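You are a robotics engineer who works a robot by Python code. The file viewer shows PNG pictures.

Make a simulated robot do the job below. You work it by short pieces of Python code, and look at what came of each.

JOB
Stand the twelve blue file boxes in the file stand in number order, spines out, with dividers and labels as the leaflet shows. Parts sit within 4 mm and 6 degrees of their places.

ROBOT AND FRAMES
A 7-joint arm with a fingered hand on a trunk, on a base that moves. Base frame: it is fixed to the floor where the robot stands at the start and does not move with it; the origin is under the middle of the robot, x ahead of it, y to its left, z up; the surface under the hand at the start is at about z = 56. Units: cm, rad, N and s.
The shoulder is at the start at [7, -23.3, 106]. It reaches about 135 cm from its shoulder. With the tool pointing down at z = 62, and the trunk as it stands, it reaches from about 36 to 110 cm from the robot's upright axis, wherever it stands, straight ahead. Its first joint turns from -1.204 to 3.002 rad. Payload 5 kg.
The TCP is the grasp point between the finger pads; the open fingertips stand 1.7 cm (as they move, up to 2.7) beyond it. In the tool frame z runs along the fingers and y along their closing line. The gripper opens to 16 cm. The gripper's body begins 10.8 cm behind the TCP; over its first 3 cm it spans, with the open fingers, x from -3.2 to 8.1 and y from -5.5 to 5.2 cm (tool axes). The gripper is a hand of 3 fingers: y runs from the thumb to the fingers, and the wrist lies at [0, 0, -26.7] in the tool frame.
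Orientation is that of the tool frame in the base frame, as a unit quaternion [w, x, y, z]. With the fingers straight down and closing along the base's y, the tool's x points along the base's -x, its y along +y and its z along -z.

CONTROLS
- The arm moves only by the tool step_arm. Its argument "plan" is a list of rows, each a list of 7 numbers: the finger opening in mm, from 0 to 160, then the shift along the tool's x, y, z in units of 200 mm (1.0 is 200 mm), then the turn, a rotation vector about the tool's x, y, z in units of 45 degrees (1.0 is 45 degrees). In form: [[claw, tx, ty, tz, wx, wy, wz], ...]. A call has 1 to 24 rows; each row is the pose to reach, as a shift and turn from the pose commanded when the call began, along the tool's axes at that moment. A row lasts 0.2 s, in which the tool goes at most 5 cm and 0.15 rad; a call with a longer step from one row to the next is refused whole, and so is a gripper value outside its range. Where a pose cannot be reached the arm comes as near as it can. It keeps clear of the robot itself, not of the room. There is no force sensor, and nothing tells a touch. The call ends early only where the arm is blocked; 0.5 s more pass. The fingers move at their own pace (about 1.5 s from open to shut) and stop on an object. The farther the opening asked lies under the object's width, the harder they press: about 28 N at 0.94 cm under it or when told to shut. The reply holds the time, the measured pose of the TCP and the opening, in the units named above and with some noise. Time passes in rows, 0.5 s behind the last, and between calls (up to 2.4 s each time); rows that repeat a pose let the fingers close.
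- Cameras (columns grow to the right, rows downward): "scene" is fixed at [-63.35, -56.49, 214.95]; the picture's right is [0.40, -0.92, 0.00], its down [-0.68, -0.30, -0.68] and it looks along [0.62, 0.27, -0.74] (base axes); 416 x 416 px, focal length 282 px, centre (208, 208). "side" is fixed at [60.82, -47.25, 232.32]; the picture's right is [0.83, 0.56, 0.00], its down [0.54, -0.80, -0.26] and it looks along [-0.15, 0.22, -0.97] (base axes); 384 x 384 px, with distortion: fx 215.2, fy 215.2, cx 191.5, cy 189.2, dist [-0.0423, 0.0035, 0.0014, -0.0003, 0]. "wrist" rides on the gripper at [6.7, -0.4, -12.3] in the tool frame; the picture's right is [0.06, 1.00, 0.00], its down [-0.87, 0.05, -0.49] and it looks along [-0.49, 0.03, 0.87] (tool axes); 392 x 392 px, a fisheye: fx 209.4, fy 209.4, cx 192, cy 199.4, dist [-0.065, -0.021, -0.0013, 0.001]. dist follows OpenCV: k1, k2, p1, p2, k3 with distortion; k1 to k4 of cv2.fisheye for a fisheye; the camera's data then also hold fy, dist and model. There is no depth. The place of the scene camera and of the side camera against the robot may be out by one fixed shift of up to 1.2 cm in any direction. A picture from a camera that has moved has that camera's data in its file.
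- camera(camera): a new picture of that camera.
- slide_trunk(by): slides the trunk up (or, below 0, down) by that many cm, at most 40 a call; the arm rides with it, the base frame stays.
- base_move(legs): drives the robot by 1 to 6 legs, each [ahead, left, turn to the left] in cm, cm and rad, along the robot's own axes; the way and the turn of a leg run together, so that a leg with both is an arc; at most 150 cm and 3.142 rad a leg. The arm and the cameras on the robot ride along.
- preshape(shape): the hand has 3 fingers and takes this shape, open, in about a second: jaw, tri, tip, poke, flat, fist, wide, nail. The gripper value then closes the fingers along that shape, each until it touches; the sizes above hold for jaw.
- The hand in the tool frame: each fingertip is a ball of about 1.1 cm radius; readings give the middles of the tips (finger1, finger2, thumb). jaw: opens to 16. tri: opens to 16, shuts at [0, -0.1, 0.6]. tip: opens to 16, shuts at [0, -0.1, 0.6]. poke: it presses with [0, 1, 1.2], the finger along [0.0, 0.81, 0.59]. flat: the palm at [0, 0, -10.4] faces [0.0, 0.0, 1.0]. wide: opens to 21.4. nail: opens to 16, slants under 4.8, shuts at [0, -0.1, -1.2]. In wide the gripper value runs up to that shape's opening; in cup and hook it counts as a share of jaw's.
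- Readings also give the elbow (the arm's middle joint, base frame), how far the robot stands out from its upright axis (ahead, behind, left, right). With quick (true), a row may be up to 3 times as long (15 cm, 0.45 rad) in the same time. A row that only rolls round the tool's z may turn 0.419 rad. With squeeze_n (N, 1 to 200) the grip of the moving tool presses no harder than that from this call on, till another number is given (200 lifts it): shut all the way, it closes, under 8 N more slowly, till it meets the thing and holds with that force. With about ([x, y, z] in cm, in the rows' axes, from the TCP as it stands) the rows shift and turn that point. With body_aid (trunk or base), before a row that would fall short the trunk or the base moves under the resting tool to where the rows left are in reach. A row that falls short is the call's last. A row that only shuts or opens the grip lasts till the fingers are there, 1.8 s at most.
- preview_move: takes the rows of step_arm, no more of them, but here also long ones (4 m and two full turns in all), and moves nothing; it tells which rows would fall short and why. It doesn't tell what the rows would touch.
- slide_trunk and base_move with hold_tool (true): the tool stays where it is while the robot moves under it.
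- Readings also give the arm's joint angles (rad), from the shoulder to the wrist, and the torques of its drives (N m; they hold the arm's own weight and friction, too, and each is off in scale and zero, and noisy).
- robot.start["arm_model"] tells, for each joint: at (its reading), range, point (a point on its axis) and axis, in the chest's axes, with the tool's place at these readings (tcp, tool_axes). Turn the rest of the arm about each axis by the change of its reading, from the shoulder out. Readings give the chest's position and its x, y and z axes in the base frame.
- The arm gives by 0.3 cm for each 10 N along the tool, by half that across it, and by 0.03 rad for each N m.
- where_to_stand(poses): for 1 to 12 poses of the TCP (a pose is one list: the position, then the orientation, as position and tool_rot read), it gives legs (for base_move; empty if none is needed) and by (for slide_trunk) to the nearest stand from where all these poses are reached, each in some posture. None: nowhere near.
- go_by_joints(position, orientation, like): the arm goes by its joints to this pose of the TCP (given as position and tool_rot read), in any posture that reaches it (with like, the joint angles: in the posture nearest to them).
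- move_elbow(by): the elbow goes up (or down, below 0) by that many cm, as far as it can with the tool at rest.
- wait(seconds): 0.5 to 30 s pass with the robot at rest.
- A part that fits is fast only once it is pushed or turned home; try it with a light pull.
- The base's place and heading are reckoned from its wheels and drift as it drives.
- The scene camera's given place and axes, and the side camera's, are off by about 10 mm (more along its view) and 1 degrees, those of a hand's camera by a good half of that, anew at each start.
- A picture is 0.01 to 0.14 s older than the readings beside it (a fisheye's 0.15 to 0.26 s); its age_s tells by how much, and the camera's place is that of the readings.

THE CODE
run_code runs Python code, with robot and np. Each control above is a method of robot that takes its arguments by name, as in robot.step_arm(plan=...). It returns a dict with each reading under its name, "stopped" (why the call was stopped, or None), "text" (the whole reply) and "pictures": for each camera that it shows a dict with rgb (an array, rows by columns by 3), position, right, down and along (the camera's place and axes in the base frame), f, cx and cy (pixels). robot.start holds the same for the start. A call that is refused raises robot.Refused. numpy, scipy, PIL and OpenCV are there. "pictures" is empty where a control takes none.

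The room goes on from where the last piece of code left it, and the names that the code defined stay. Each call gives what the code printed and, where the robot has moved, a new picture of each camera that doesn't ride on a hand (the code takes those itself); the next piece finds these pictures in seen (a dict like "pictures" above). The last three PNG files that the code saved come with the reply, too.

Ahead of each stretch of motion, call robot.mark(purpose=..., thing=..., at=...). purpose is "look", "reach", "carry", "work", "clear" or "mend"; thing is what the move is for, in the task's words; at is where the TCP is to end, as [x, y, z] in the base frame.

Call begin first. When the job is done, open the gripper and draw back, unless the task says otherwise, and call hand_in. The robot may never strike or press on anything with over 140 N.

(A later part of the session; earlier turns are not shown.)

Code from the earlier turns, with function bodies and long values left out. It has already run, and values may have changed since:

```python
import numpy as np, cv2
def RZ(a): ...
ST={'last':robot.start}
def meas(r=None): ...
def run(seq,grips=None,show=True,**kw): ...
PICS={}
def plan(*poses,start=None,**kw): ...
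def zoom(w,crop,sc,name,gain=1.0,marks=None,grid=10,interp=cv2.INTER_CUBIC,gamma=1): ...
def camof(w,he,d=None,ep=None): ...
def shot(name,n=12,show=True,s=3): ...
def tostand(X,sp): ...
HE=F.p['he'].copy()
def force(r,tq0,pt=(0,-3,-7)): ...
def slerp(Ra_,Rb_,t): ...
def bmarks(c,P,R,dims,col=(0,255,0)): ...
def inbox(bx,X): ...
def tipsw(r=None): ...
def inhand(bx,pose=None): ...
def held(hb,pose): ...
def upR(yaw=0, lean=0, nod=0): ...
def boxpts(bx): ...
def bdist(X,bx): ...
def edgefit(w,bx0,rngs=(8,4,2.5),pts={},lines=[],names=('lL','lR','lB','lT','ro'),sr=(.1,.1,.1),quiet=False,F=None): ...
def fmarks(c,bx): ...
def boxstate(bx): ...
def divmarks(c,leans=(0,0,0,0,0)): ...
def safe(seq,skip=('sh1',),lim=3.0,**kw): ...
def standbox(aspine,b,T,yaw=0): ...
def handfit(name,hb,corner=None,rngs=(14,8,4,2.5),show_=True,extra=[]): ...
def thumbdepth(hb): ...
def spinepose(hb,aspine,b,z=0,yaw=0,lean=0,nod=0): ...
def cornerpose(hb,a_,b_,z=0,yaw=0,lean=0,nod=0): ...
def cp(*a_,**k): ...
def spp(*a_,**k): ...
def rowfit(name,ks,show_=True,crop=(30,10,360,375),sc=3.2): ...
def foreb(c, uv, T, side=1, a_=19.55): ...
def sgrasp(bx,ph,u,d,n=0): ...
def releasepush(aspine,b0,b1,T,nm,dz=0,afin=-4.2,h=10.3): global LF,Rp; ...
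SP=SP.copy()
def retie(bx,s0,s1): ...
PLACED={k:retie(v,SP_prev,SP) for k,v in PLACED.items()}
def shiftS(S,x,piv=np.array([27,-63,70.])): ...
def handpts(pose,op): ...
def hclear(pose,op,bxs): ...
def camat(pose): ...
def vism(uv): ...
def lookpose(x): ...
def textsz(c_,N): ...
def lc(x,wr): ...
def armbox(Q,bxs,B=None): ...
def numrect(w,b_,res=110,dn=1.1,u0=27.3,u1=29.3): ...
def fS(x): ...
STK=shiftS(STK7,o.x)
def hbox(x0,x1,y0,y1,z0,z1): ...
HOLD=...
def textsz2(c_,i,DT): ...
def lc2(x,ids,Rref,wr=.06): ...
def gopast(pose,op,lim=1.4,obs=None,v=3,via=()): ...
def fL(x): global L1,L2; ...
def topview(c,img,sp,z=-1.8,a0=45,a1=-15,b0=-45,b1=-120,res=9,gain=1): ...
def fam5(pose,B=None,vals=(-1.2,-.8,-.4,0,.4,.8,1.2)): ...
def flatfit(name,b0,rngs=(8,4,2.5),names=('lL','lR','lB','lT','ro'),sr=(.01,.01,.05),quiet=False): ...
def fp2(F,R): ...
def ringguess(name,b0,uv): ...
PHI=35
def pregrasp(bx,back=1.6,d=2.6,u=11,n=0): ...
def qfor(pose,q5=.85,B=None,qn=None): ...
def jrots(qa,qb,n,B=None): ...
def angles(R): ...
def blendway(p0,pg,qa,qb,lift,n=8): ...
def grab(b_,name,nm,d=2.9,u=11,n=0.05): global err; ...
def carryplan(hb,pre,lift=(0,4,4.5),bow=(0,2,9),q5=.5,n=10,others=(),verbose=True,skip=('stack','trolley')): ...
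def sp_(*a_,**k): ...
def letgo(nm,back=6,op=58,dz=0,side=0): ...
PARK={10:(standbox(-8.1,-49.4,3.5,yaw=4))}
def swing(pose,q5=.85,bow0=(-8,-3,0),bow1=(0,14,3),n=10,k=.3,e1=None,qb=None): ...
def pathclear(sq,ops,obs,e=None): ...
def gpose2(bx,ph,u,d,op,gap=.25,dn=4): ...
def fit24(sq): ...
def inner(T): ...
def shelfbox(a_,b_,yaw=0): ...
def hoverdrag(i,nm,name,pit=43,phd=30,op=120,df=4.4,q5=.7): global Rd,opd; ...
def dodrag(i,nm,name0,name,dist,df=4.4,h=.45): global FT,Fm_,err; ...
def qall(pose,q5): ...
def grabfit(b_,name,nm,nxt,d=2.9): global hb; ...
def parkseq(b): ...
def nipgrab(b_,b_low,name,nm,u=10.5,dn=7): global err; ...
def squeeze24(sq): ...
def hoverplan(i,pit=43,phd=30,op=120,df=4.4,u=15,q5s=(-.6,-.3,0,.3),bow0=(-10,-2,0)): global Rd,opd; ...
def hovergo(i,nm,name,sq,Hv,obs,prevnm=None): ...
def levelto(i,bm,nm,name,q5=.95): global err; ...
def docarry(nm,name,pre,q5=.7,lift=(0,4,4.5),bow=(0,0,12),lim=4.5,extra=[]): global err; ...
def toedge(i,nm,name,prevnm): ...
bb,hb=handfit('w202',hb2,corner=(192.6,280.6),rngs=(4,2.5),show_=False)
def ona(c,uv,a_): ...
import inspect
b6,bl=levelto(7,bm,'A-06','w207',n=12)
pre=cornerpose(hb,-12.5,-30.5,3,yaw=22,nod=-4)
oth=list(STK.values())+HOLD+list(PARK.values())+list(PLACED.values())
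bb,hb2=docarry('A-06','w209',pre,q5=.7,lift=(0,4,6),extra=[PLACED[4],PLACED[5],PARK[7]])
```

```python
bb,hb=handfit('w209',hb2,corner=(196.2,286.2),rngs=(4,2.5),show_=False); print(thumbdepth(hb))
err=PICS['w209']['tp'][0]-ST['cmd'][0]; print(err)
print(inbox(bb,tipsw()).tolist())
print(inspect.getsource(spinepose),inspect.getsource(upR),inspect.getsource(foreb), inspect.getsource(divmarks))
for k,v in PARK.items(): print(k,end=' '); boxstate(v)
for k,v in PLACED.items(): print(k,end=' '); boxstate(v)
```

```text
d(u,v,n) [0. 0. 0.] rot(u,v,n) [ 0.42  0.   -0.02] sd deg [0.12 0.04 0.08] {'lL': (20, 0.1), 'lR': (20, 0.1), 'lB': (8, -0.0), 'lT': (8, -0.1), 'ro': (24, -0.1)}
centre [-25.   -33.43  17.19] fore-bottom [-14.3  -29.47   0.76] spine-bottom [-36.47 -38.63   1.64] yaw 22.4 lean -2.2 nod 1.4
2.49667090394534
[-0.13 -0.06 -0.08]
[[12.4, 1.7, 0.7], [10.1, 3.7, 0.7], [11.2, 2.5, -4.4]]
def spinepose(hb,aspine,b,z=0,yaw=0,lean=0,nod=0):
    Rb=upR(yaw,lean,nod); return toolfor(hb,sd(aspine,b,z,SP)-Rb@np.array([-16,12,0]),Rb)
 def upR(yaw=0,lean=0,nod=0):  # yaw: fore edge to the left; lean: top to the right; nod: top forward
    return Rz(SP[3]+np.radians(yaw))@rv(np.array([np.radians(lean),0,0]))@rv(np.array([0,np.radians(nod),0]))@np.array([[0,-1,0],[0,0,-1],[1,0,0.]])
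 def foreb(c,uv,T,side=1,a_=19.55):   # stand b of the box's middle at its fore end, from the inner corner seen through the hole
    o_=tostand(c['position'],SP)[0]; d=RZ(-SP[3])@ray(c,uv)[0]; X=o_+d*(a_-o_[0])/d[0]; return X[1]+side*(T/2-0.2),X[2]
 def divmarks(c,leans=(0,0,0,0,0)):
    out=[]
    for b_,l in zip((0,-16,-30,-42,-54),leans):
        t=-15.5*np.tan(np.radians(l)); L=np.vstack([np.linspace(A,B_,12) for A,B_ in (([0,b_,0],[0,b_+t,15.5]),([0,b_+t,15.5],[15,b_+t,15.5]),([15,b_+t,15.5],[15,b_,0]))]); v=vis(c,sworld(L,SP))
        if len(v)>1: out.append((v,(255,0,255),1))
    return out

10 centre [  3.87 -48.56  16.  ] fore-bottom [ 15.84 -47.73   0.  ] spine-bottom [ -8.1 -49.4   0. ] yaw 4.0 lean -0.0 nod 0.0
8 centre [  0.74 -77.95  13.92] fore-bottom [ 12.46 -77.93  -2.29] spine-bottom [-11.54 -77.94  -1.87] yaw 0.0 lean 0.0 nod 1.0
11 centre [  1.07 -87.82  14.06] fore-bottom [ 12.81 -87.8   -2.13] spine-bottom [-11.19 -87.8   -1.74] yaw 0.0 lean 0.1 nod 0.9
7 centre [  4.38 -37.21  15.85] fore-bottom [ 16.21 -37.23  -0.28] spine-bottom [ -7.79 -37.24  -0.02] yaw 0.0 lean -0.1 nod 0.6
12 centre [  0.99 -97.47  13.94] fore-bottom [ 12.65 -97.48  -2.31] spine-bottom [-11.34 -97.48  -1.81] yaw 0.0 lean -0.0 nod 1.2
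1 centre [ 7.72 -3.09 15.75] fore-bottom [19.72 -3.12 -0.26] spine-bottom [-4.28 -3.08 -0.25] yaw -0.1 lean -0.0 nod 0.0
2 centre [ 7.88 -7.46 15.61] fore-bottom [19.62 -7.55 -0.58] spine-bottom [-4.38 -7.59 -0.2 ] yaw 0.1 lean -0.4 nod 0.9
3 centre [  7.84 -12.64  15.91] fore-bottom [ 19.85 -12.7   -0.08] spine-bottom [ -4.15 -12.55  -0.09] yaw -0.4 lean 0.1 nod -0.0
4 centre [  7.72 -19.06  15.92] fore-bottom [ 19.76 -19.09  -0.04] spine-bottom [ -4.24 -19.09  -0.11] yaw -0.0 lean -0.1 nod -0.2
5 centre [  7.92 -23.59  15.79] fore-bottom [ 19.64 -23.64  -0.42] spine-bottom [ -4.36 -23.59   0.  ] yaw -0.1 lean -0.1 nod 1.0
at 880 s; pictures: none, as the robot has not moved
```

```python
Wy=[cp(-7,-29.7,1.0,yaw=22,nod=.3),cp(-2,-29.2,.8,yaw=22,nod=.3),cp(1.0,-29.2,.7,yaw=22,nod=.3)]
Wy+=[cp(a_,b_,.6,yaw=y_,nod=.3) for a_,b_,y_ in ((1.4,-29.27,17),(1.9,-29.3,12),(2.5,-29.37,7.5),(3.3,-29.45,4.5),(4.5,-29.5,2.8),(6,-29.48,2.3))]
sq=plan(*Wy[:3],v=2.6)+Wy[3:]
print(len(sq),[round(float(np.linalg.norm(b_[0]-a_[0])),1) for a_,b_ in zip([ST['cmd']]+sq[:-1],sq)])
o=safe(sq); oth=[PARK[7],PARK[10]]
print([round(float(bdist(boxpts(held(hb,(p_+err,R_))),PARK[7])),1) for p_,R_ in sq],[round(float(bdist(boxpts(held(hb,(p_+err,R_))),PLACED[5])),1) for p_,R_ in sq]); pathclear(sq,33,oth+[PLACED[5]],err)
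tq0=np.array(ST['last']['joint torques'])
robot.mark(purpose='carry',thing='file box A-06',at=[float(x) for x in spinepose(hb,-8.05,-27.85,0)[0]])
r=run(sq,12); print(force(r,tq0,np.zeros(3))[0])
bb,hb2=handfit('w210',hb,extra=[PLACED[5],PARK[7]])
```

```text
14 [1.1, 2.2, 2.2, 2.2, 2.2, 2.2, 1.6, 0.8, 1.8, 1.9, 1.7, 1.3, 1.4, 1.5]
{'ok': True, 'q': array([ 0.63,  0.33, -0.01,  1.15,  0.63,  0.37,  1.72]), 'm': 0.73, 'cl': (26.7, 'green', 13)}
[6.6, 5.7, 5.3, 4.8, 4.2, 3.4, 2.9, 2.6, 3.3, 4.1, 4.7, 5.2, 5.4, 5.5] [9.2, 7.3, 5.0, 2.9, 0.9, 0.6, 0.6, 0.6, 0.6, 0.5, 0.6, 0.6, 0.7, 0.6]
hand clear [22.0, 19.8, 17.6, 15.4, 13.2, 11.0, 9.5, 8.7, 9.0, 9.0, 9.0, 8.7, 7.9, 6.7]
t 883.5 stop None pos [71.61, 34.07, 103.7] open 3.29 q [0.623, 0.326, -0.023, 1.178, 0.639, 0.356, 1.716] elbow [9.5, 5.62, 76.98] base [-48.69, 4.1, 0.815] chest [-48.04, 4.02, 118.0]
  err [-0.03 -0.07 -0.14] [ 0.01 -0.06  0.03]
[19.8 24.5 17.1]
d(u,v,n) [ 0.08 -0.   -0.2 ] rot(u,v,n) [-0.03 -1.26 -1.7 ] sd deg [0.29 0.04 0.11] {'lL': (20, 0.1), 'lR': (20, 0.1), 'lB': (8, 0.0), 'lT': (8, -0.1), 'ro': (24, -0.1)}
centre [ -5.76 -28.11  16.34] fore-bottom [  5.67 -27.28  -0.05] spine-bottom [-18.3  -28.28   0.76] yaw 2.4 lean 1.2 nod 2.0
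inner corner pred [193.8 290.1]
at 884 s; pictures: scene, side, z1.png, z2.png
```

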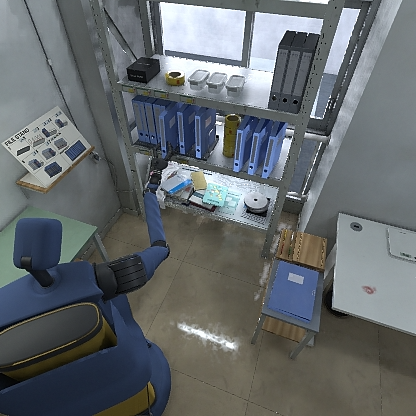

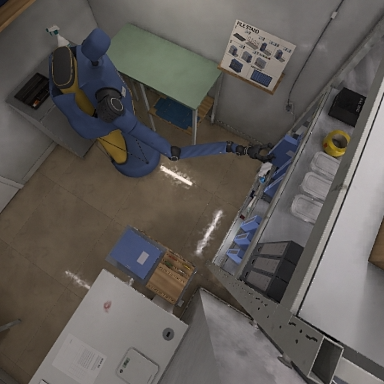

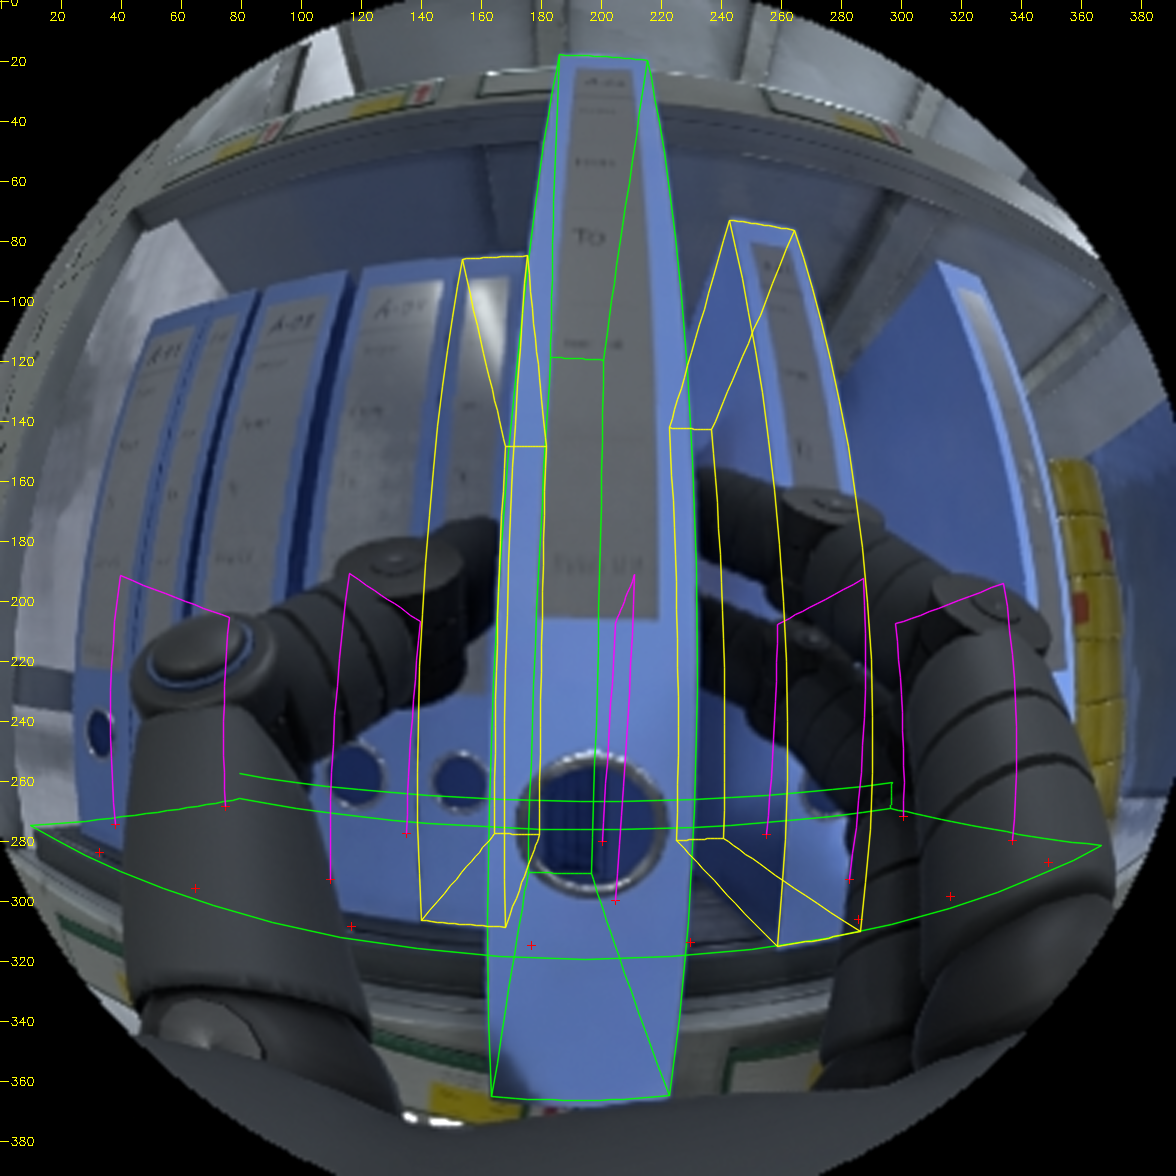

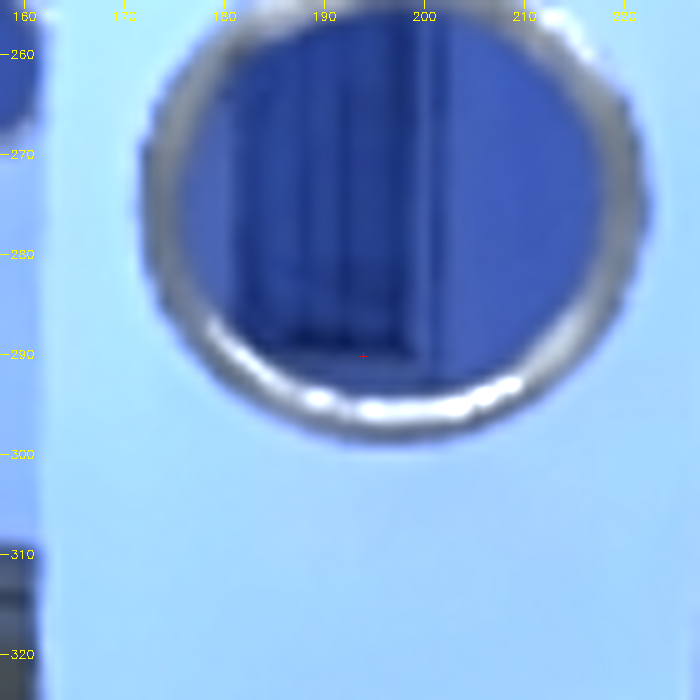

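```python
bb,hb2=handfit('w210',hb2,corner=(199.1,290.2),rngs=(4,2.5),show_=False); print(thumbdepth(hb2))
w=PICS['w210']; zoom(w,(30,50,200,150),6,'z1.png',gain=1.3)
for a_ in (-4.3,0,5.5):
    s_=tostand(bb[0]+bb[1]@[-16,12,0],SP)[0]; f_=tostand(bb[0]+bb[1]@[-16,-12,0],SP)[0]; t=(a_-s_[0])/(f_[0]-s_[0]); b_=s_[1]+(f_[1]-s_[1])*t; print(a_,'left face',round(b_+1.75,2),'right face',round(b_-1.75,2))
```

```text
d(u,v,n) [ 0.   -0.01 -0.  ] rot(u,v,n) [-2.12 -0.01  0.01] sd deg [0.12 0.04 0.08] {'lL': (20, 0.1), 'lR': (20, 0.0), 'lB': (8, -0.0), 'lT': (8, -0.0), 'ro': (24, -0.1)}
centre [ -5.74 -28.55  16.34] fore-bottom [  5.7  -28.16  -0.06] spine-bottom [-18.29 -28.27   0.77] yaw 0.3 lean 1.2 nod 2.0
2.440631190793381
-4.3 left face -26.46 right face -29.96
0 left face -26.44 right face -29.94
5.5 left face -26.41 right face -29.91
at 884 s; pictures: z1.png
```

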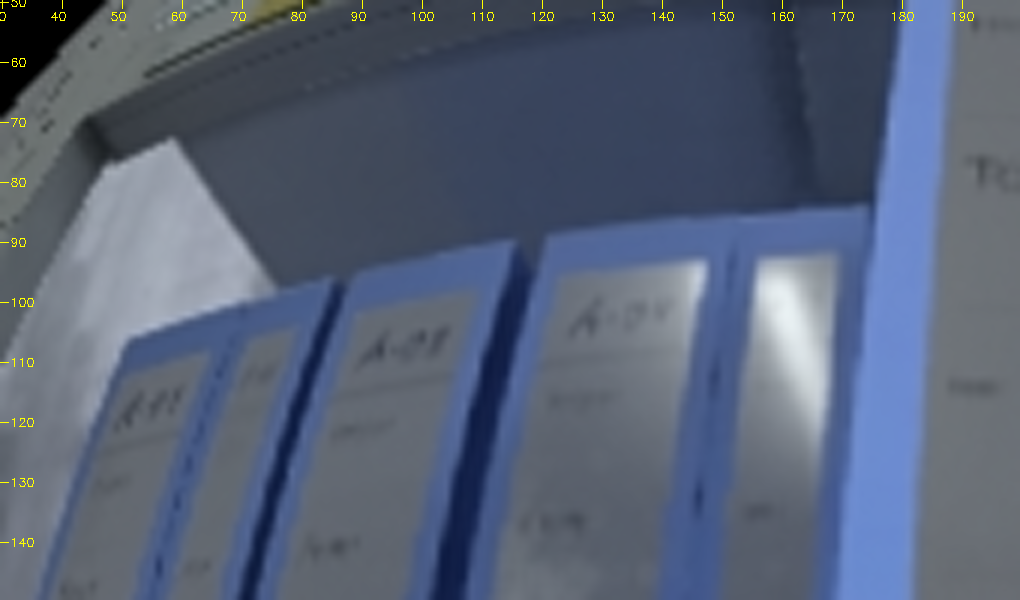

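```python
hb=hb2; err=PICS['w210']['tp'][0]-ST['cmd'][0]
sq=plan(spp(-16.5,-28.78,.75,yaw=2.2,nod=1.0),spp(-10.6,-28.58,.55,yaw=2.2,nod=1.0),v=2.2); safe(sq); pathclear(sq,33,[PARK[7],PLACED[5]],err)
r=run(sq,12)
bb,hb2=handfit('w211',hb,extra=[PLACED[5],PARK[7]])
```

```text
{'ok': True, 'q': array([0.78, 0.36, 0.  , 0.86, 0.55, 0.52, 1.79]), 'm': 0.75, 'cl': (27.9, 'green', 4)}
hand clear [5.6, 3.9, 2.3, 1.5, 1.2]
t 884.9 stop None pos [79.22, 34.71, 103.44] open 3.29 q [0.771, 0.353, -0.014, 0.894, 0.571, 0.499, 1.789] elbow [14.22, 8.47, 82.81] base [-48.7, 4.09, 0.815] chest [-48.02, 4.03, 117.99]
  err [ 0.09  0.02 -0.23] [ 0.06  0.27 -0.29]
d(u,v,n) [ 0.03  0.03 -0.08] rot(u,v,n) [ 0.01 -0.6  -0.53] sd deg [0.29 0.04 0.11] {'lL': (20, 0.1), 'lR': (20, 0.1), 'lB': (8, -0.0), 'lT': (8, -0.1), 'ro': (24, -0.0)}
centre [  1.79 -28.12  16.1 ] fore-bottom [ 13.27 -27.54  -0.27] spine-bottom [-10.7  -28.35   0.48] yaw 1.9 lean 0.6 nod 1.8
inner corner pred [198.  291.5]
at 885 s; pictures: scene, side, z1.png, z2.png
```

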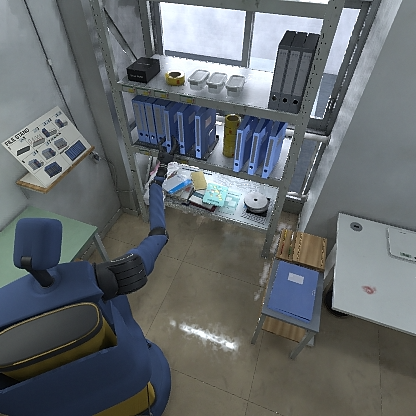

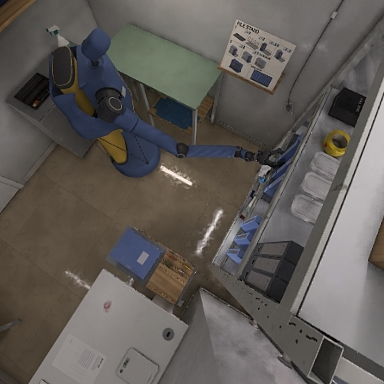

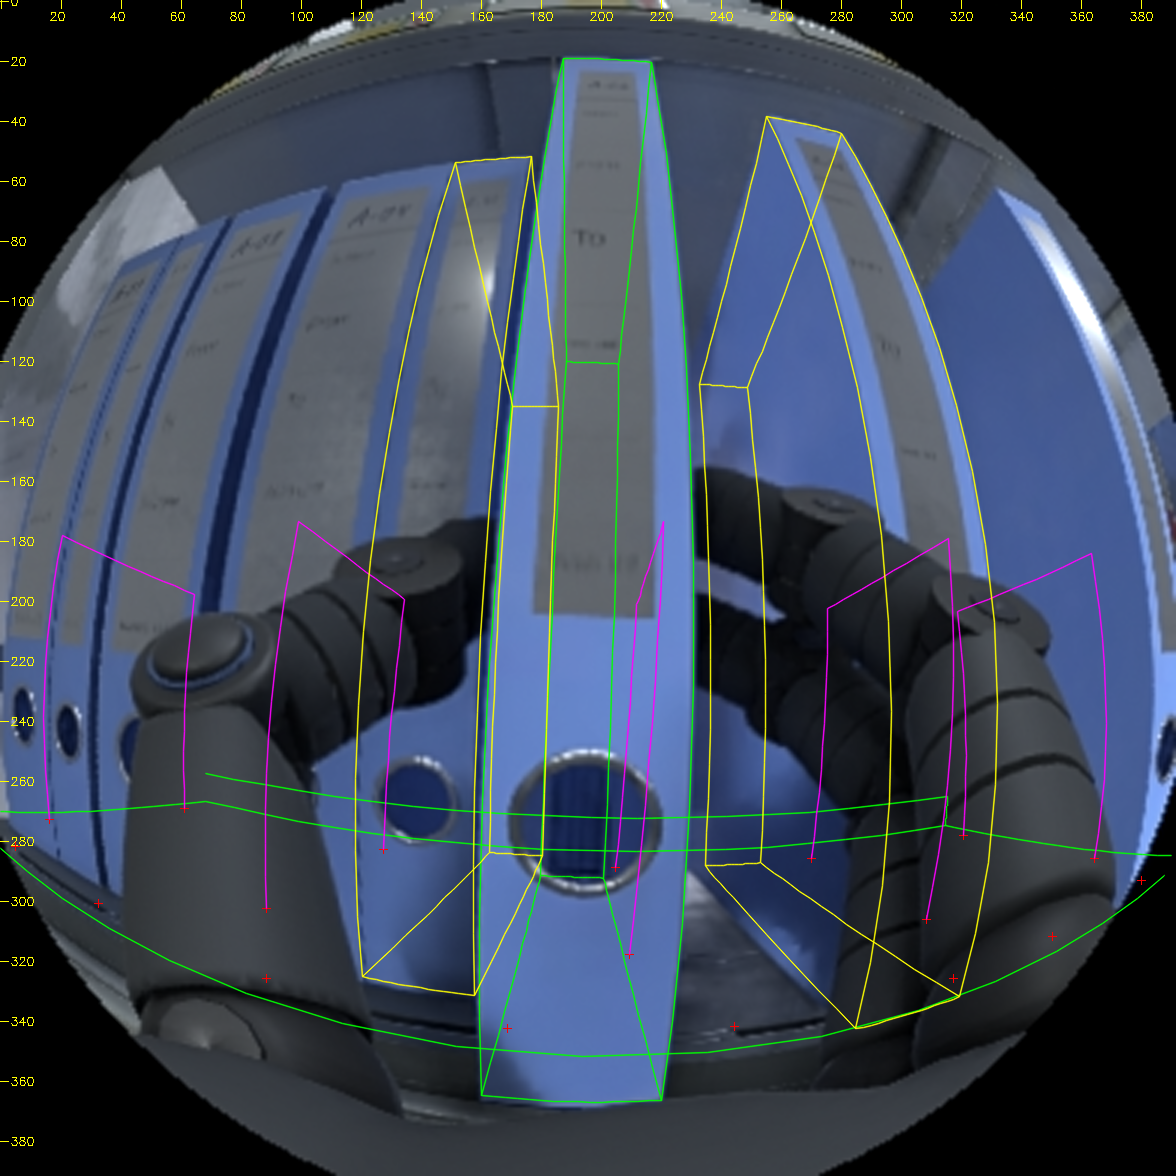

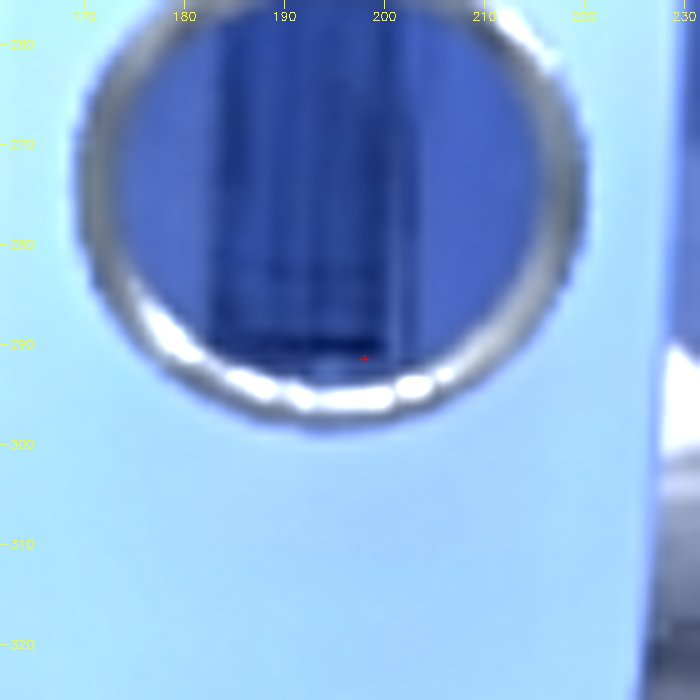

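```python
bb,hb2=handfit('w211',hb2,corner=(200.2,291.3),rngs=(4,2.5),show_=False); print(thumbdepth(hb2))
for a_ in (-4.3,0,13.3,15):
    s_=tostand(bb[0]+bb[1]@[-16,12,0],SP)[0]; f_=tostand(bb[0]+bb[1]@[-16,-12,0],SP)[0]; t=(a_-s_[0])/(f_[0]-s_[0]); b_=s_[1]+(f_[1]-s_[1])*t; print(a_,'left face',round(b_+1.75,2),'right face',round(b_-1.75,2))
print(tostand(tipsw(),SP).round(2))
```

```text
d(u,v,n) [ 0.   -0.01 -0.  ] rot(u,v,n) [-0.88 -0.    0.04] sd deg [0.12 0.04 0.08] {'lL': (20, 0.1), 'lR': (20, 0.1), 'lB': (8, -0.1), 'lT': (8, -0.1), 'ro': (24, -0.0)}
centre [  1.8 -28.3  16.1] fore-bottom [ 13.3  -27.91  -0.26] spine-bottom [-10.69 -28.34   0.48] yaw 1.0 lean 0.6 nod 1.8
2.4189399037373622
-4.3 left face -26.48 right face -29.98
0 left face -26.4 right face -29.9
13.3 left face -26.16 right face -29.66
15 left face -26.13 right face -29.63
[[ -8.49 -30.94  12.77]
 [ -6.49 -30.91  10.42]
 [ -7.88 -25.79  11.54]]
at 885 s; pictures: none, as the robot has not moved
```

```python
hb=hb2; err=PICS['w211']['tp'][0]-ST['cmd'][0]
W=[spp(-9.5,-28.42,.4,yaw=1.6,nod=1.5),spp(-8.2,-28.38,.35,yaw=1.5,nod=1.4),spp(-8.15,-28.1,.1,yaw=.5,nod=1.1),spp(-8.15,-27.85,-.1,yaw=-.4,nod=.9)]
ft=np.array(ST['last']['fingertips']); 
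for p_,R_ in W: print(tostand(p_+err+ft@R_.T,SP).round(2).tolist())
safe(W); pathclear(W,33,[PARK[7],PLACED[5]],err); print(hclear((W[-1][0]+err,W[-1][1]),55,[PARK[7]]),hclear((W[-1][0]+err,W[-1][1]),55,[PLACED[5]]))
r=run(W,12)
bb,hb2=handfit('w212',hb,extra=[PLACED[5],PARK[7]]); print(tostand(tipsw(),SP).round(2))
```

```text
[[-7.43, -30.87, 12.71], [-5.42, -30.85, 10.37], [-6.87, -25.73, 11.42]]
[[-6.16, -30.83, 12.66], [-4.14, -30.82, 10.32], [-5.58, -25.69, 11.37]]
[[-6.21, -30.59, 12.42], [-4.19, -30.61, 10.1], [-5.54, -25.46, 11.14]]
[[-6.3, -30.37, 12.23], [-4.26, -30.42, 9.91], [-5.54, -25.25, 10.95]]
{'ok': True, 'q': array([0.87, 0.34, 0.01, 0.69, 0.57, 0.62, 1.8 ]), 'm': 0.65, 'cl': (26.1, 'green', 3)}
hand clear [0.5, -0.2, 0.1, 0.3]
0.0 0.3
t 886.5 stop None pos [81.48, 35.45, 103.16] open 3.23 q [0.85, 0.339, 0.002, 0.745, 0.571, 0.59, 1.782] elbow [15.51, 10.89, 86.12] base [-48.69, 4.1, 0.815] chest [-48.02, 4.01, 118.01]
  err [0.03 0.03 0.04] [-0.02  0.05  0.22]
d(u,v,n) [-0.02 -0.01  0.01] rot(u,v,n) [0.02 0.11 0.25] sd deg [0.29 0.04 0.11] {'lL': (20, 0.1), 'lR': (20, 0.1), 'lB': (8, 0.0), 'lT': (8, -0.0), 'ro': (24, -0.2)}
centre [  4.1  -27.95  15.93] fore-bottom [ 15.9  -28.02  -0.22] spine-bottom [ -8.1  -27.93   0.09] yaw -0.2 lean -0.1 nod 0.7
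inner corner pred [200.3 290.9]
[[ -6.25 -30.34  12.51]
 [ -4.22 -30.38  10.19]
 [ -5.52 -25.22  11.23]]
at 886 s; pictures: scene, side, z1.png, z2.png
```

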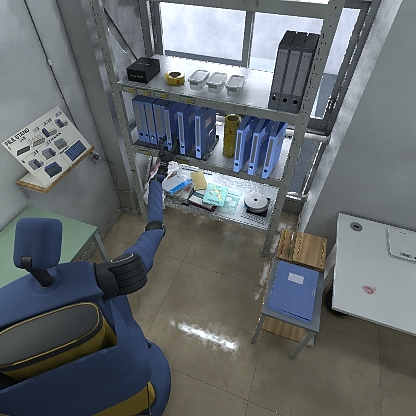

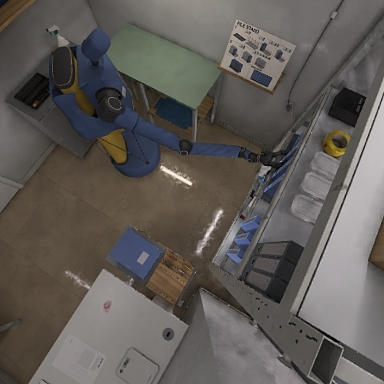

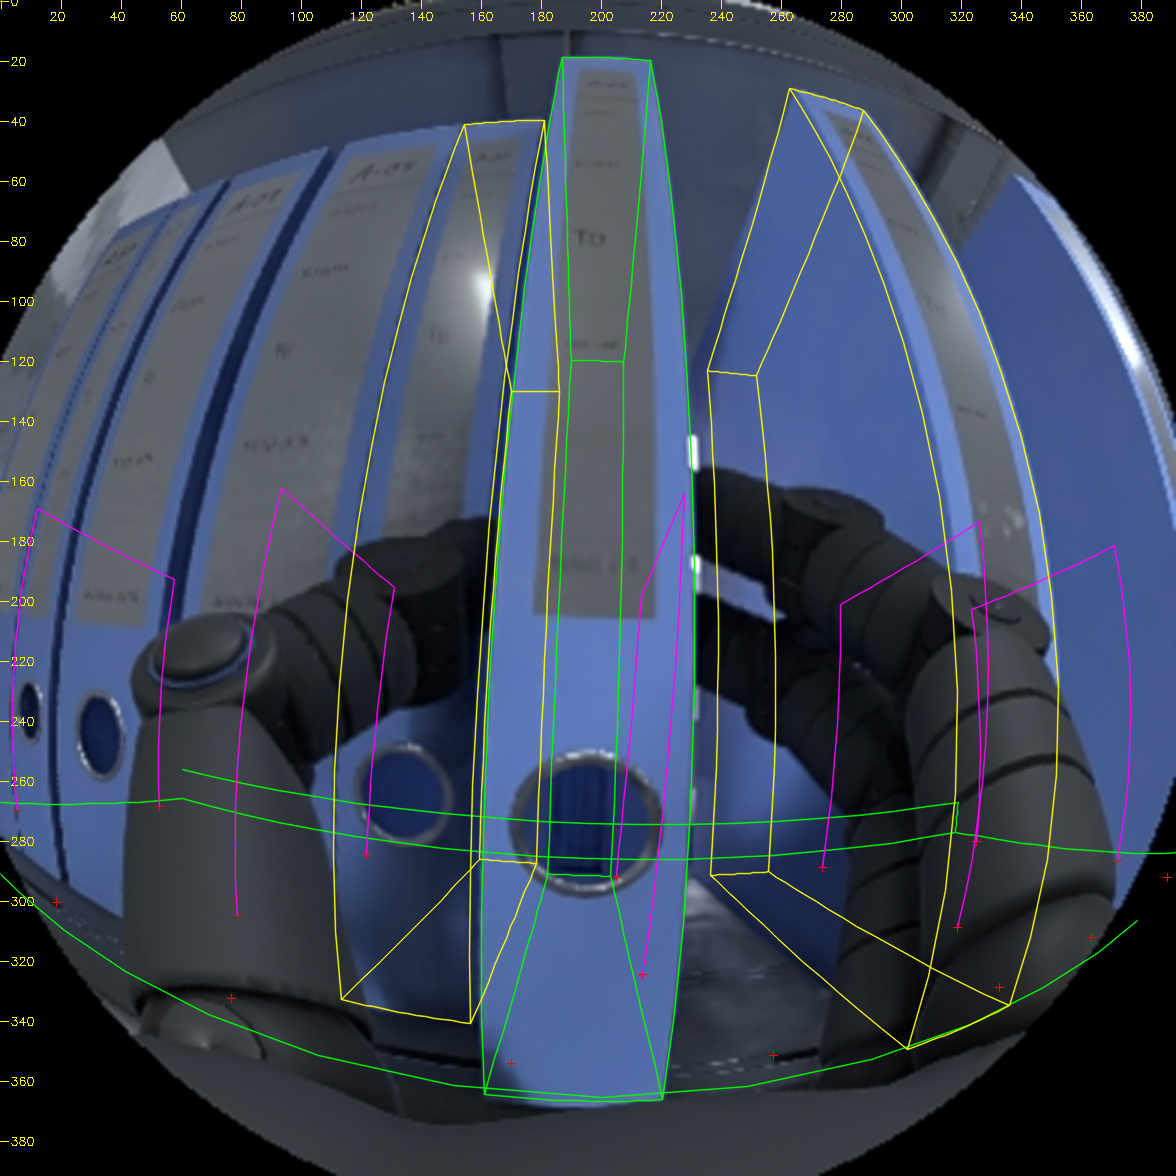

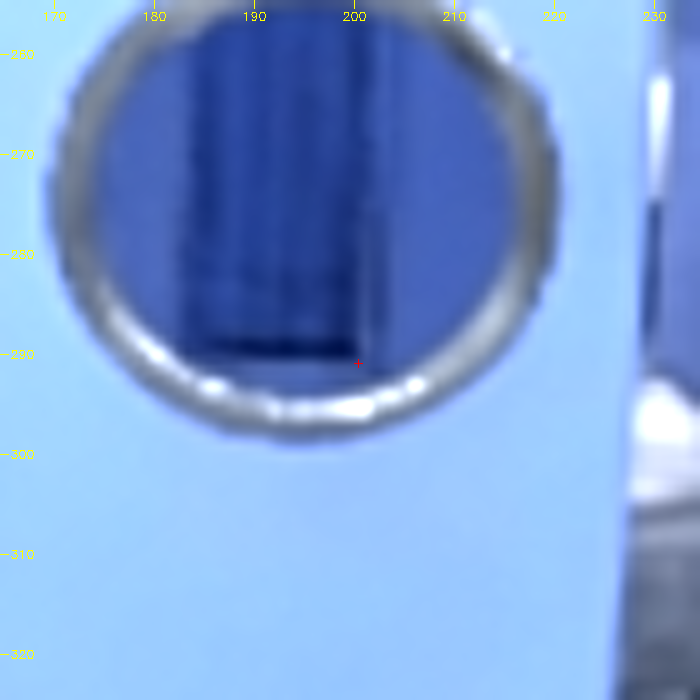

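```python
print(hclear(meas(),47,[PARK[7]]))
r=releasepush(-8.1,-28.2,-28.2,2.7,'A-06',dz=0.1)
rowfit('w213',[4,5,6])
```

```text
0.1
{'ok': True, 'q': array([ 0.74,  0.31, -0.01,  0.96,  0.63,  0.44,  1.7 ]), 'm': 0.71, 'cl': (25.5, 'green', 3)}
before push [[-11.87, -28.26, 12.53], [-10.01, -28.21, 10.24], [-11.11, -25.63, 11.3]]
{'ok': True, 'q': array([0.86, 0.31, 0.01, 0.74, 0.6 , 0.56, 1.74]), 'm': 0.7, 'cl': (24.7, 'green', 4)}
t 891.7 stop None pos [80.4, 36.57, 103.26] open 0.87 q [0.841, 0.316, -0.016, 0.785, 0.62, 0.52, 1.744] elbow [14.37, 11.53, 85.28] base [-48.7, 4.1, 0.815] chest [-48.28, 4.0, 118.15]
  err [-0.15 -0.09 -0.01] [-0.16 -0.16  0.07]
after push [[-7.18, -28.28, 12.63], [-5.23, -28.08, 10.38], [-6.34, -25.1, 11.41]] [8.7 3.8 1.2]
4 spine bottom a -6.58 b -19.82 (off -0.57) z -3.24 | top off -0.66
5 spine bottom a -4.38 b -23.68 (off +0.32) z 0.01 | top off +0.48
6 spine bottom a -4.34 b -27.46 (off +0.29) z 0.05 | top off +0.31
at 892 s; pictures: scene, side, z1.png
```

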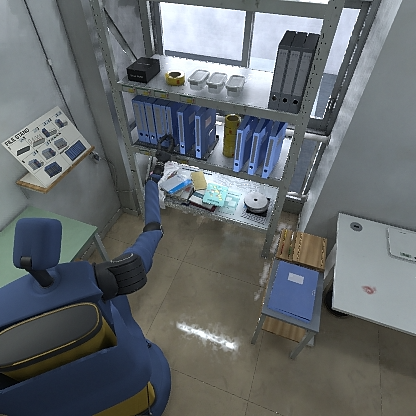

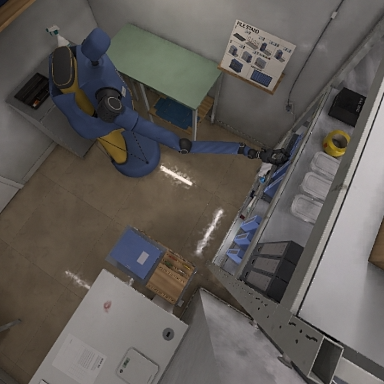

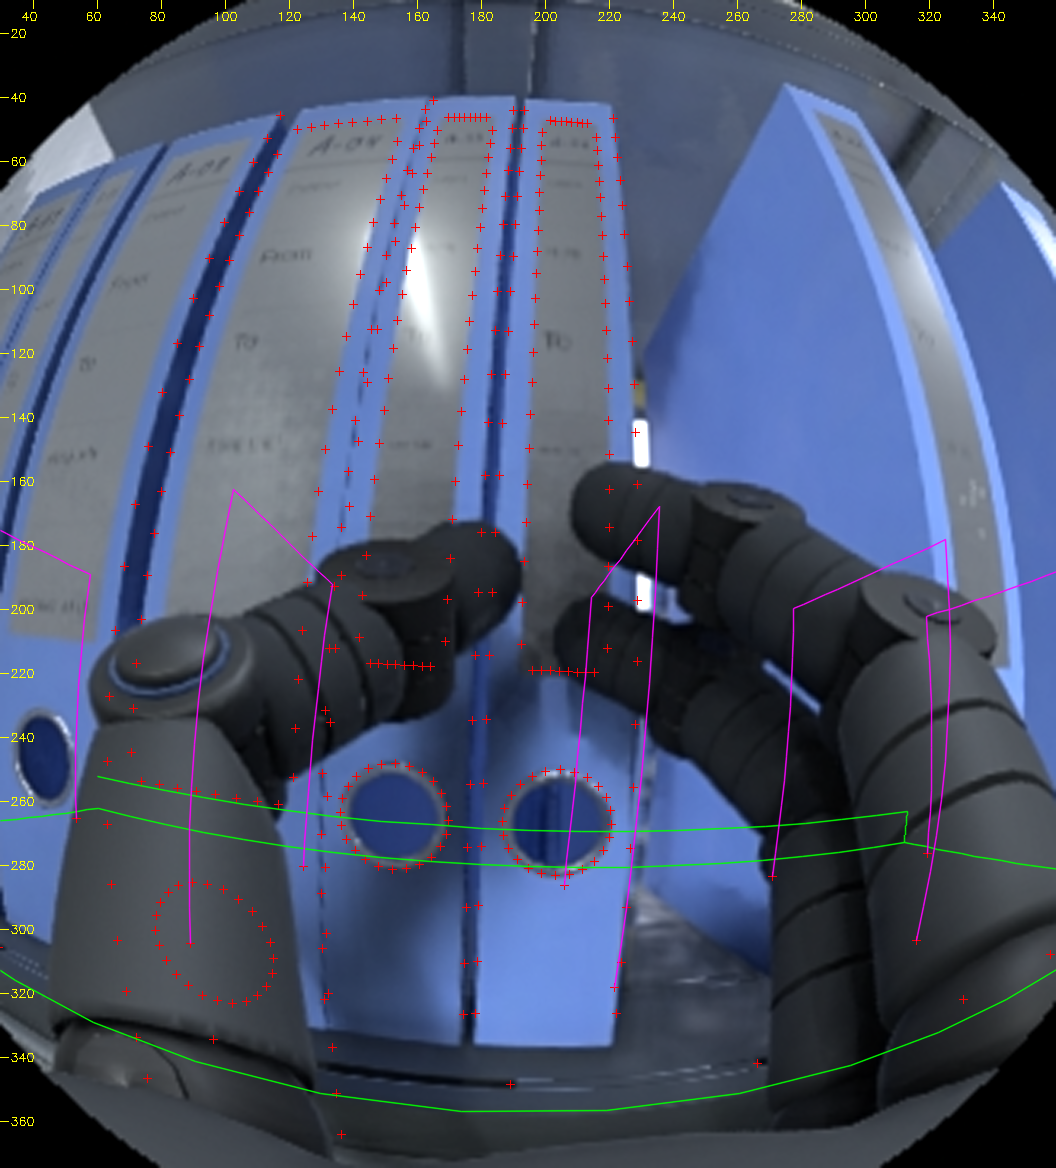

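```python
PLACED[4]=standbox(-4.24,-19.09,5.5)
b7=standbox(-7.8,-37.25,3.5,yaw=3)
w=PICS['w213']; c=camof(w,HE)
zoom(w,(200,20,392,360),3.4,'z1.png',marks=bmarks(c,*b7,col=(255,255,0))+bmarks(c,*PARK[10],col=(255,255,0)),gain=1.3,grid=20)
def vgrasp(bx,d=2.7,u=11,n=0,ph=PHI):
    # grasp of an upright box: same hand-to-box relation as sgrasp gives for a flat one
    flat=(np.zeros(3),np.eye(3),bx[2]); g=sgrasp(flat,ph,u,d,n=n); return (bx[0]+bx[1]@g[0],bx[1]@g[1])
g=vgrasp(b7); print(tostand(g[0],SP),angles(g[1]),angles(ST['cmd'][1]))
X,_=handpts(g,33); print(inbox(b7,g[0]+np.array([[1.5,2.6,.6],[-1.5,2.6,.6],[0,-2.6,.5]])@g[1].T))
```

```text
[[ -5.55 -37.13  10.68]] [  7. -35.  90.] [  4. -40.  90.]
[[12.3  1.9  0.8]
 [ 9.8  3.6  0.8]
 [11.   2.7 -4.4]]
at 892 s; pictures: z1.png
```

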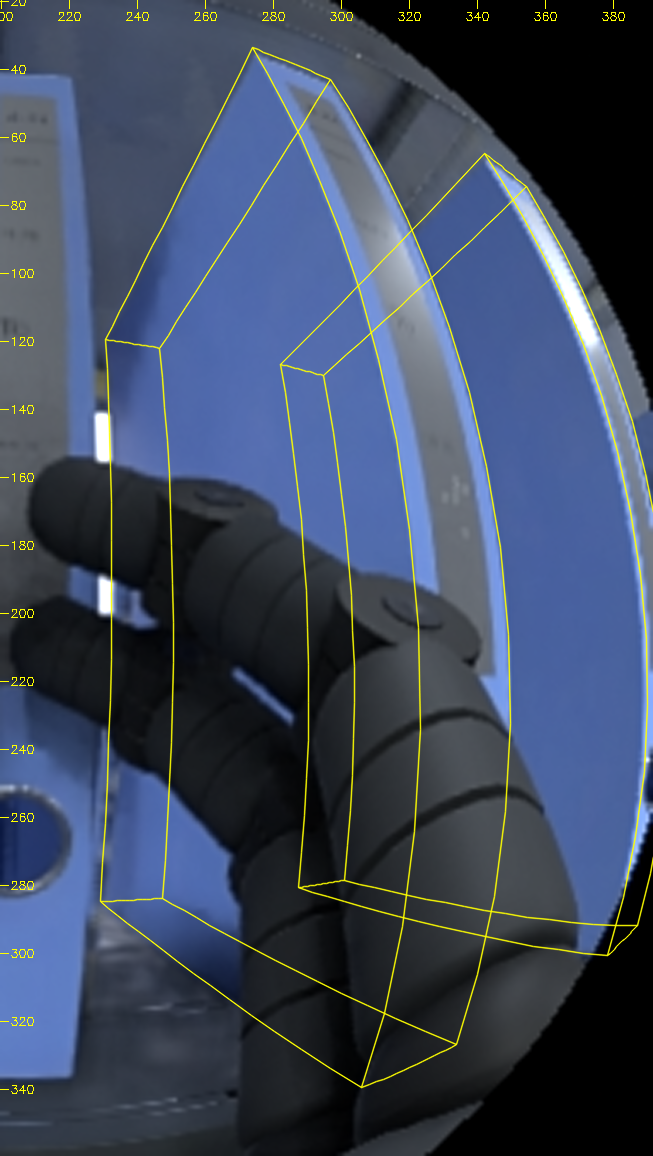

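```python
def sframe(pose,da=0,db=0,dz=0): return (pose[0]+RZ(SP[3])@[da,db,dz],pose[1])
err=meas()[0]-ST['cmd'][0]; c0=(ST['cmd'][0]+err,ST['cmd'][1]); pg=vgrasp(b7,d=0.8)
Wy=[sframe(c0,-2.5,-.1),(sframe(c0,-5.0,-2.0,-.2)[0],slerp(c0[1],pg[1],.3)),(sframe(pg,-3.6,3.6,.1)[0],slerp(c0[1],pg[1],.6)),(sframe(pg,-3.2,.8)[0],slerp(c0[1],pg[1],.9)),sframe(pg,-1.6,0),pg]
ops=[8,20,38,56,58,58]; obs=[b7,PARK[10]]+[PLACED[k] for k in (4,5,6)]
sq=[(p_-err,R_) for p_,R_ in Wy]; print([round(float(np.linalg.norm(b_[0]-a_[0])),1) for a_,b_ in zip([ST['cmd']]+sq[:-1],sq)])
safe(sq); pathclear(sq,ops,obs,err); pathclear(sq,[8,8,15,30,45,58],obs,err)
mid=[((a_[0]+b_[0])/2,slerp(a_[1],b_[1],.5)) for a_,b_ in zip([ST['cmd']]+sq[:-1],sq)]; pathclear(mid,[8,14,29,47,57,58],obs,err)
```

```text
[2.5, 3.1, 5.0, 2.8, 1.8, 1.6]
{'ok': True, 'q': array([0.65, 0.44, 0.04, 1.05, 0.51, 0.3 , 1.8 ]), 'm': 0.72, 'cl': (25.4, 'green', 0)}
hand clear [2.6, 3.7, 0.7, 0.9, 1.2, 1.3]
hand clear [2.6, 4.0, 0.7, 0.4, 0.6, 1.3]
hand clear [1.3, 3.7, 1.6, 0.6, 0.9, 1.3]
at 892 s; pictures: none, as the robot has not moved
```

```python
Wy=[sframe(c0,-2.7,-.1),(sframe(c0,-5.2,-2.2,-.2)[0],slerp(c0[1],pg[1],.3)),(sframe(pg,-4.1,3.9,.1)[0],slerp(c0[1],pg[1],.6)),(sframe(pg,-3.6,.9)[0],slerp(c0[1],pg[1],.9)),sframe(pg,-1.8,0),pg]
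sq=[(p_-err,R_) for p_,R_ in Wy]; ops=[8,28,48,58,58,58]; safe(sq); assert pathclear(sq,ops,obs,err)>.8
robot.mark(purpose='reach',thing='file box A-07',at=[float(x) for x in pg[0]])
r=run(sq,ops); w=shot('w214',show=False); c=camof(w,HE)
b7=edgefit(w,b7,rngs=(8,4,2.5),names=('lL','lR','lT','lB','ro'),sr=(.01,.02,.004)); boxstate(b7); print(inbox(b7,tipsw()).tolist())
zoom(w,(0,0,392,392),3,'z1.png',marks=fmarks(c,b7)+bmarks(c,*b7)+divmarks(c,(0,3,3,3,-3)),gain=1.3,grid=20)
```

```text
{'ok': True, 'q': array([0.65, 0.44, 0.04, 1.05, 0.51, 0.3 , 1.8 ]), 'm': 0.72, 'cl': (25.4, 'green', 0)}
hand clear [2.8, 3.5, 1.2, 1.2, 1.2, 1.3]
t 893.5 stop None pos [80.69, 25.85, 102.9] open 5.76 q [0.646, 0.45, 0.019, 1.08, 0.527, 0.278, 1.806] elbow [13.42, 0.33, 80.13] base [-48.7, 4.09, 0.815] chest [-48.09, 3.9, 118.11]
  err [ 0.11 -0.28  0.07] [0.12 0.04 0.25]
d(u,v,n) [ 0.02 -0.23  0.12] rot(u,v,n) [ 0.19  0.06 -0.15] sd deg [0.6  0.05 0.12] {'lL': (20, -0.1), 'lR': (20, -0.1), 'lB': (8, -0.2), 'lT': (8, 0.0), 'ro': (24, -0.1)}
centre [  4.43 -36.69  15.99] fore-bottom [ 16.37 -36.04  -0.04] spine-bottom [ -7.59 -37.37   0.02] yaw 3.2 lean -0.1 nod 0.1
[[12.2, 0.0, 2.3], [9.8, 1.7, 2.3], [11.1, 0.7, -5.8]]
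at 893 s; pictures: scene, side, z1.png
```

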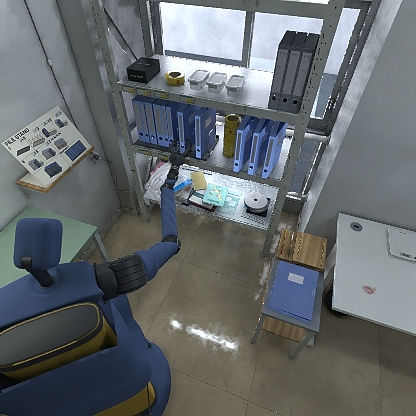

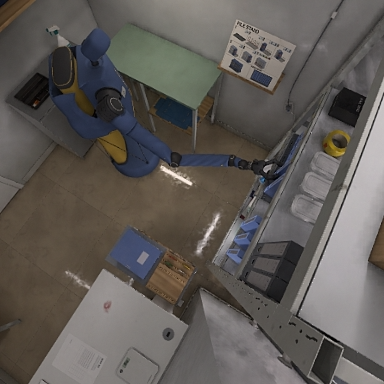

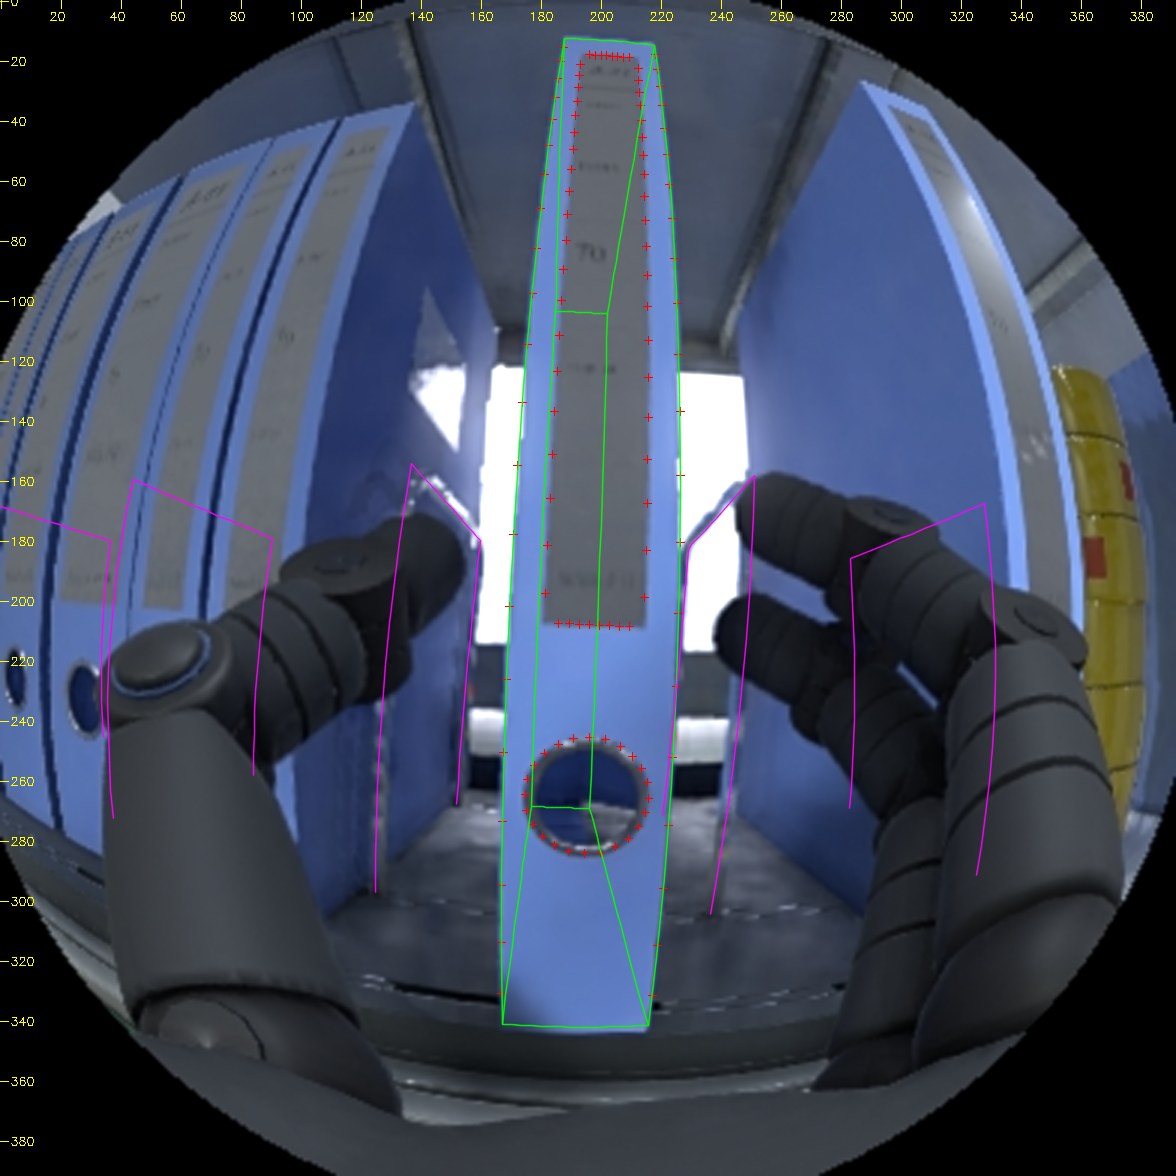

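```python
def vgrab(b_,name,nm,nxt,d=2.7,n=0.05,op=None):
    global err,hb
    err=PICS[name]['tp'][0]-ST['cmd'][0]; g=vgrasp(b_,d=d,n=n); sq=plan((g[0]-err,g[1]),v=1.2); safe(sq)
    robot.mark(purpose='reach',thing='file box '+nm,at=[float(x) for x in g[0]])
    r=run(sq+[sq[-1]],[op or ST['grip']]*len(sq)+[12]); w=shot(nxt,show=False); hb=inhand(b_,w['tp']); return handfit(nxt,hb,rngs=(6,4,2.5))
bb,hb=vgrab(b7,'w214','A-07','w215'); print(thumbdepth(hb)); del PARK[7]
```

```text
{'ok': True, 'q': array([0.7 , 0.45, 0.04, 0.98, 0.49, 0.33, 1.81]), 'm': 0.85, 'cl': (25.5, 'tape', 1)}
t 895.6 stop None pos [82.53, 26.17, 102.86] open 3.23 q [0.689, 0.449, 0.021, 1.011, 0.513, 0.311, 1.813] elbow [14.97, 1.53, 81.55] base [-48.69, 4.1, 0.815] chest [-48.08, 3.94, 118.11]
  err [ 0.08 -0.22 -0.04] [ 0.4  -0.09 -0.3 ]
d(u,v,n) [-0.15  0.11  0.01] rot(u,v,n) [ 0.03  0.27 -0.01] sd deg [0.29 0.04 0.12] {'lL': (20, -0.0), 'lR': (20, -0.0), 'lB': (8, -0.2), 'lT': (8, -0.0), 'ro': (24, -0.3)}
centre [  4.32 -36.67  15.83] fore-bottom [ 16.26 -36.09  -0.2 ] spine-bottom [ -7.7  -37.44  -0.13] yaw 3.2 lean -0.3 nod 0.1
inner corner pred [194.5 272.3]
2.678823914153334
at 896 s; pictures: scene, side, z1.png, z2.png
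```

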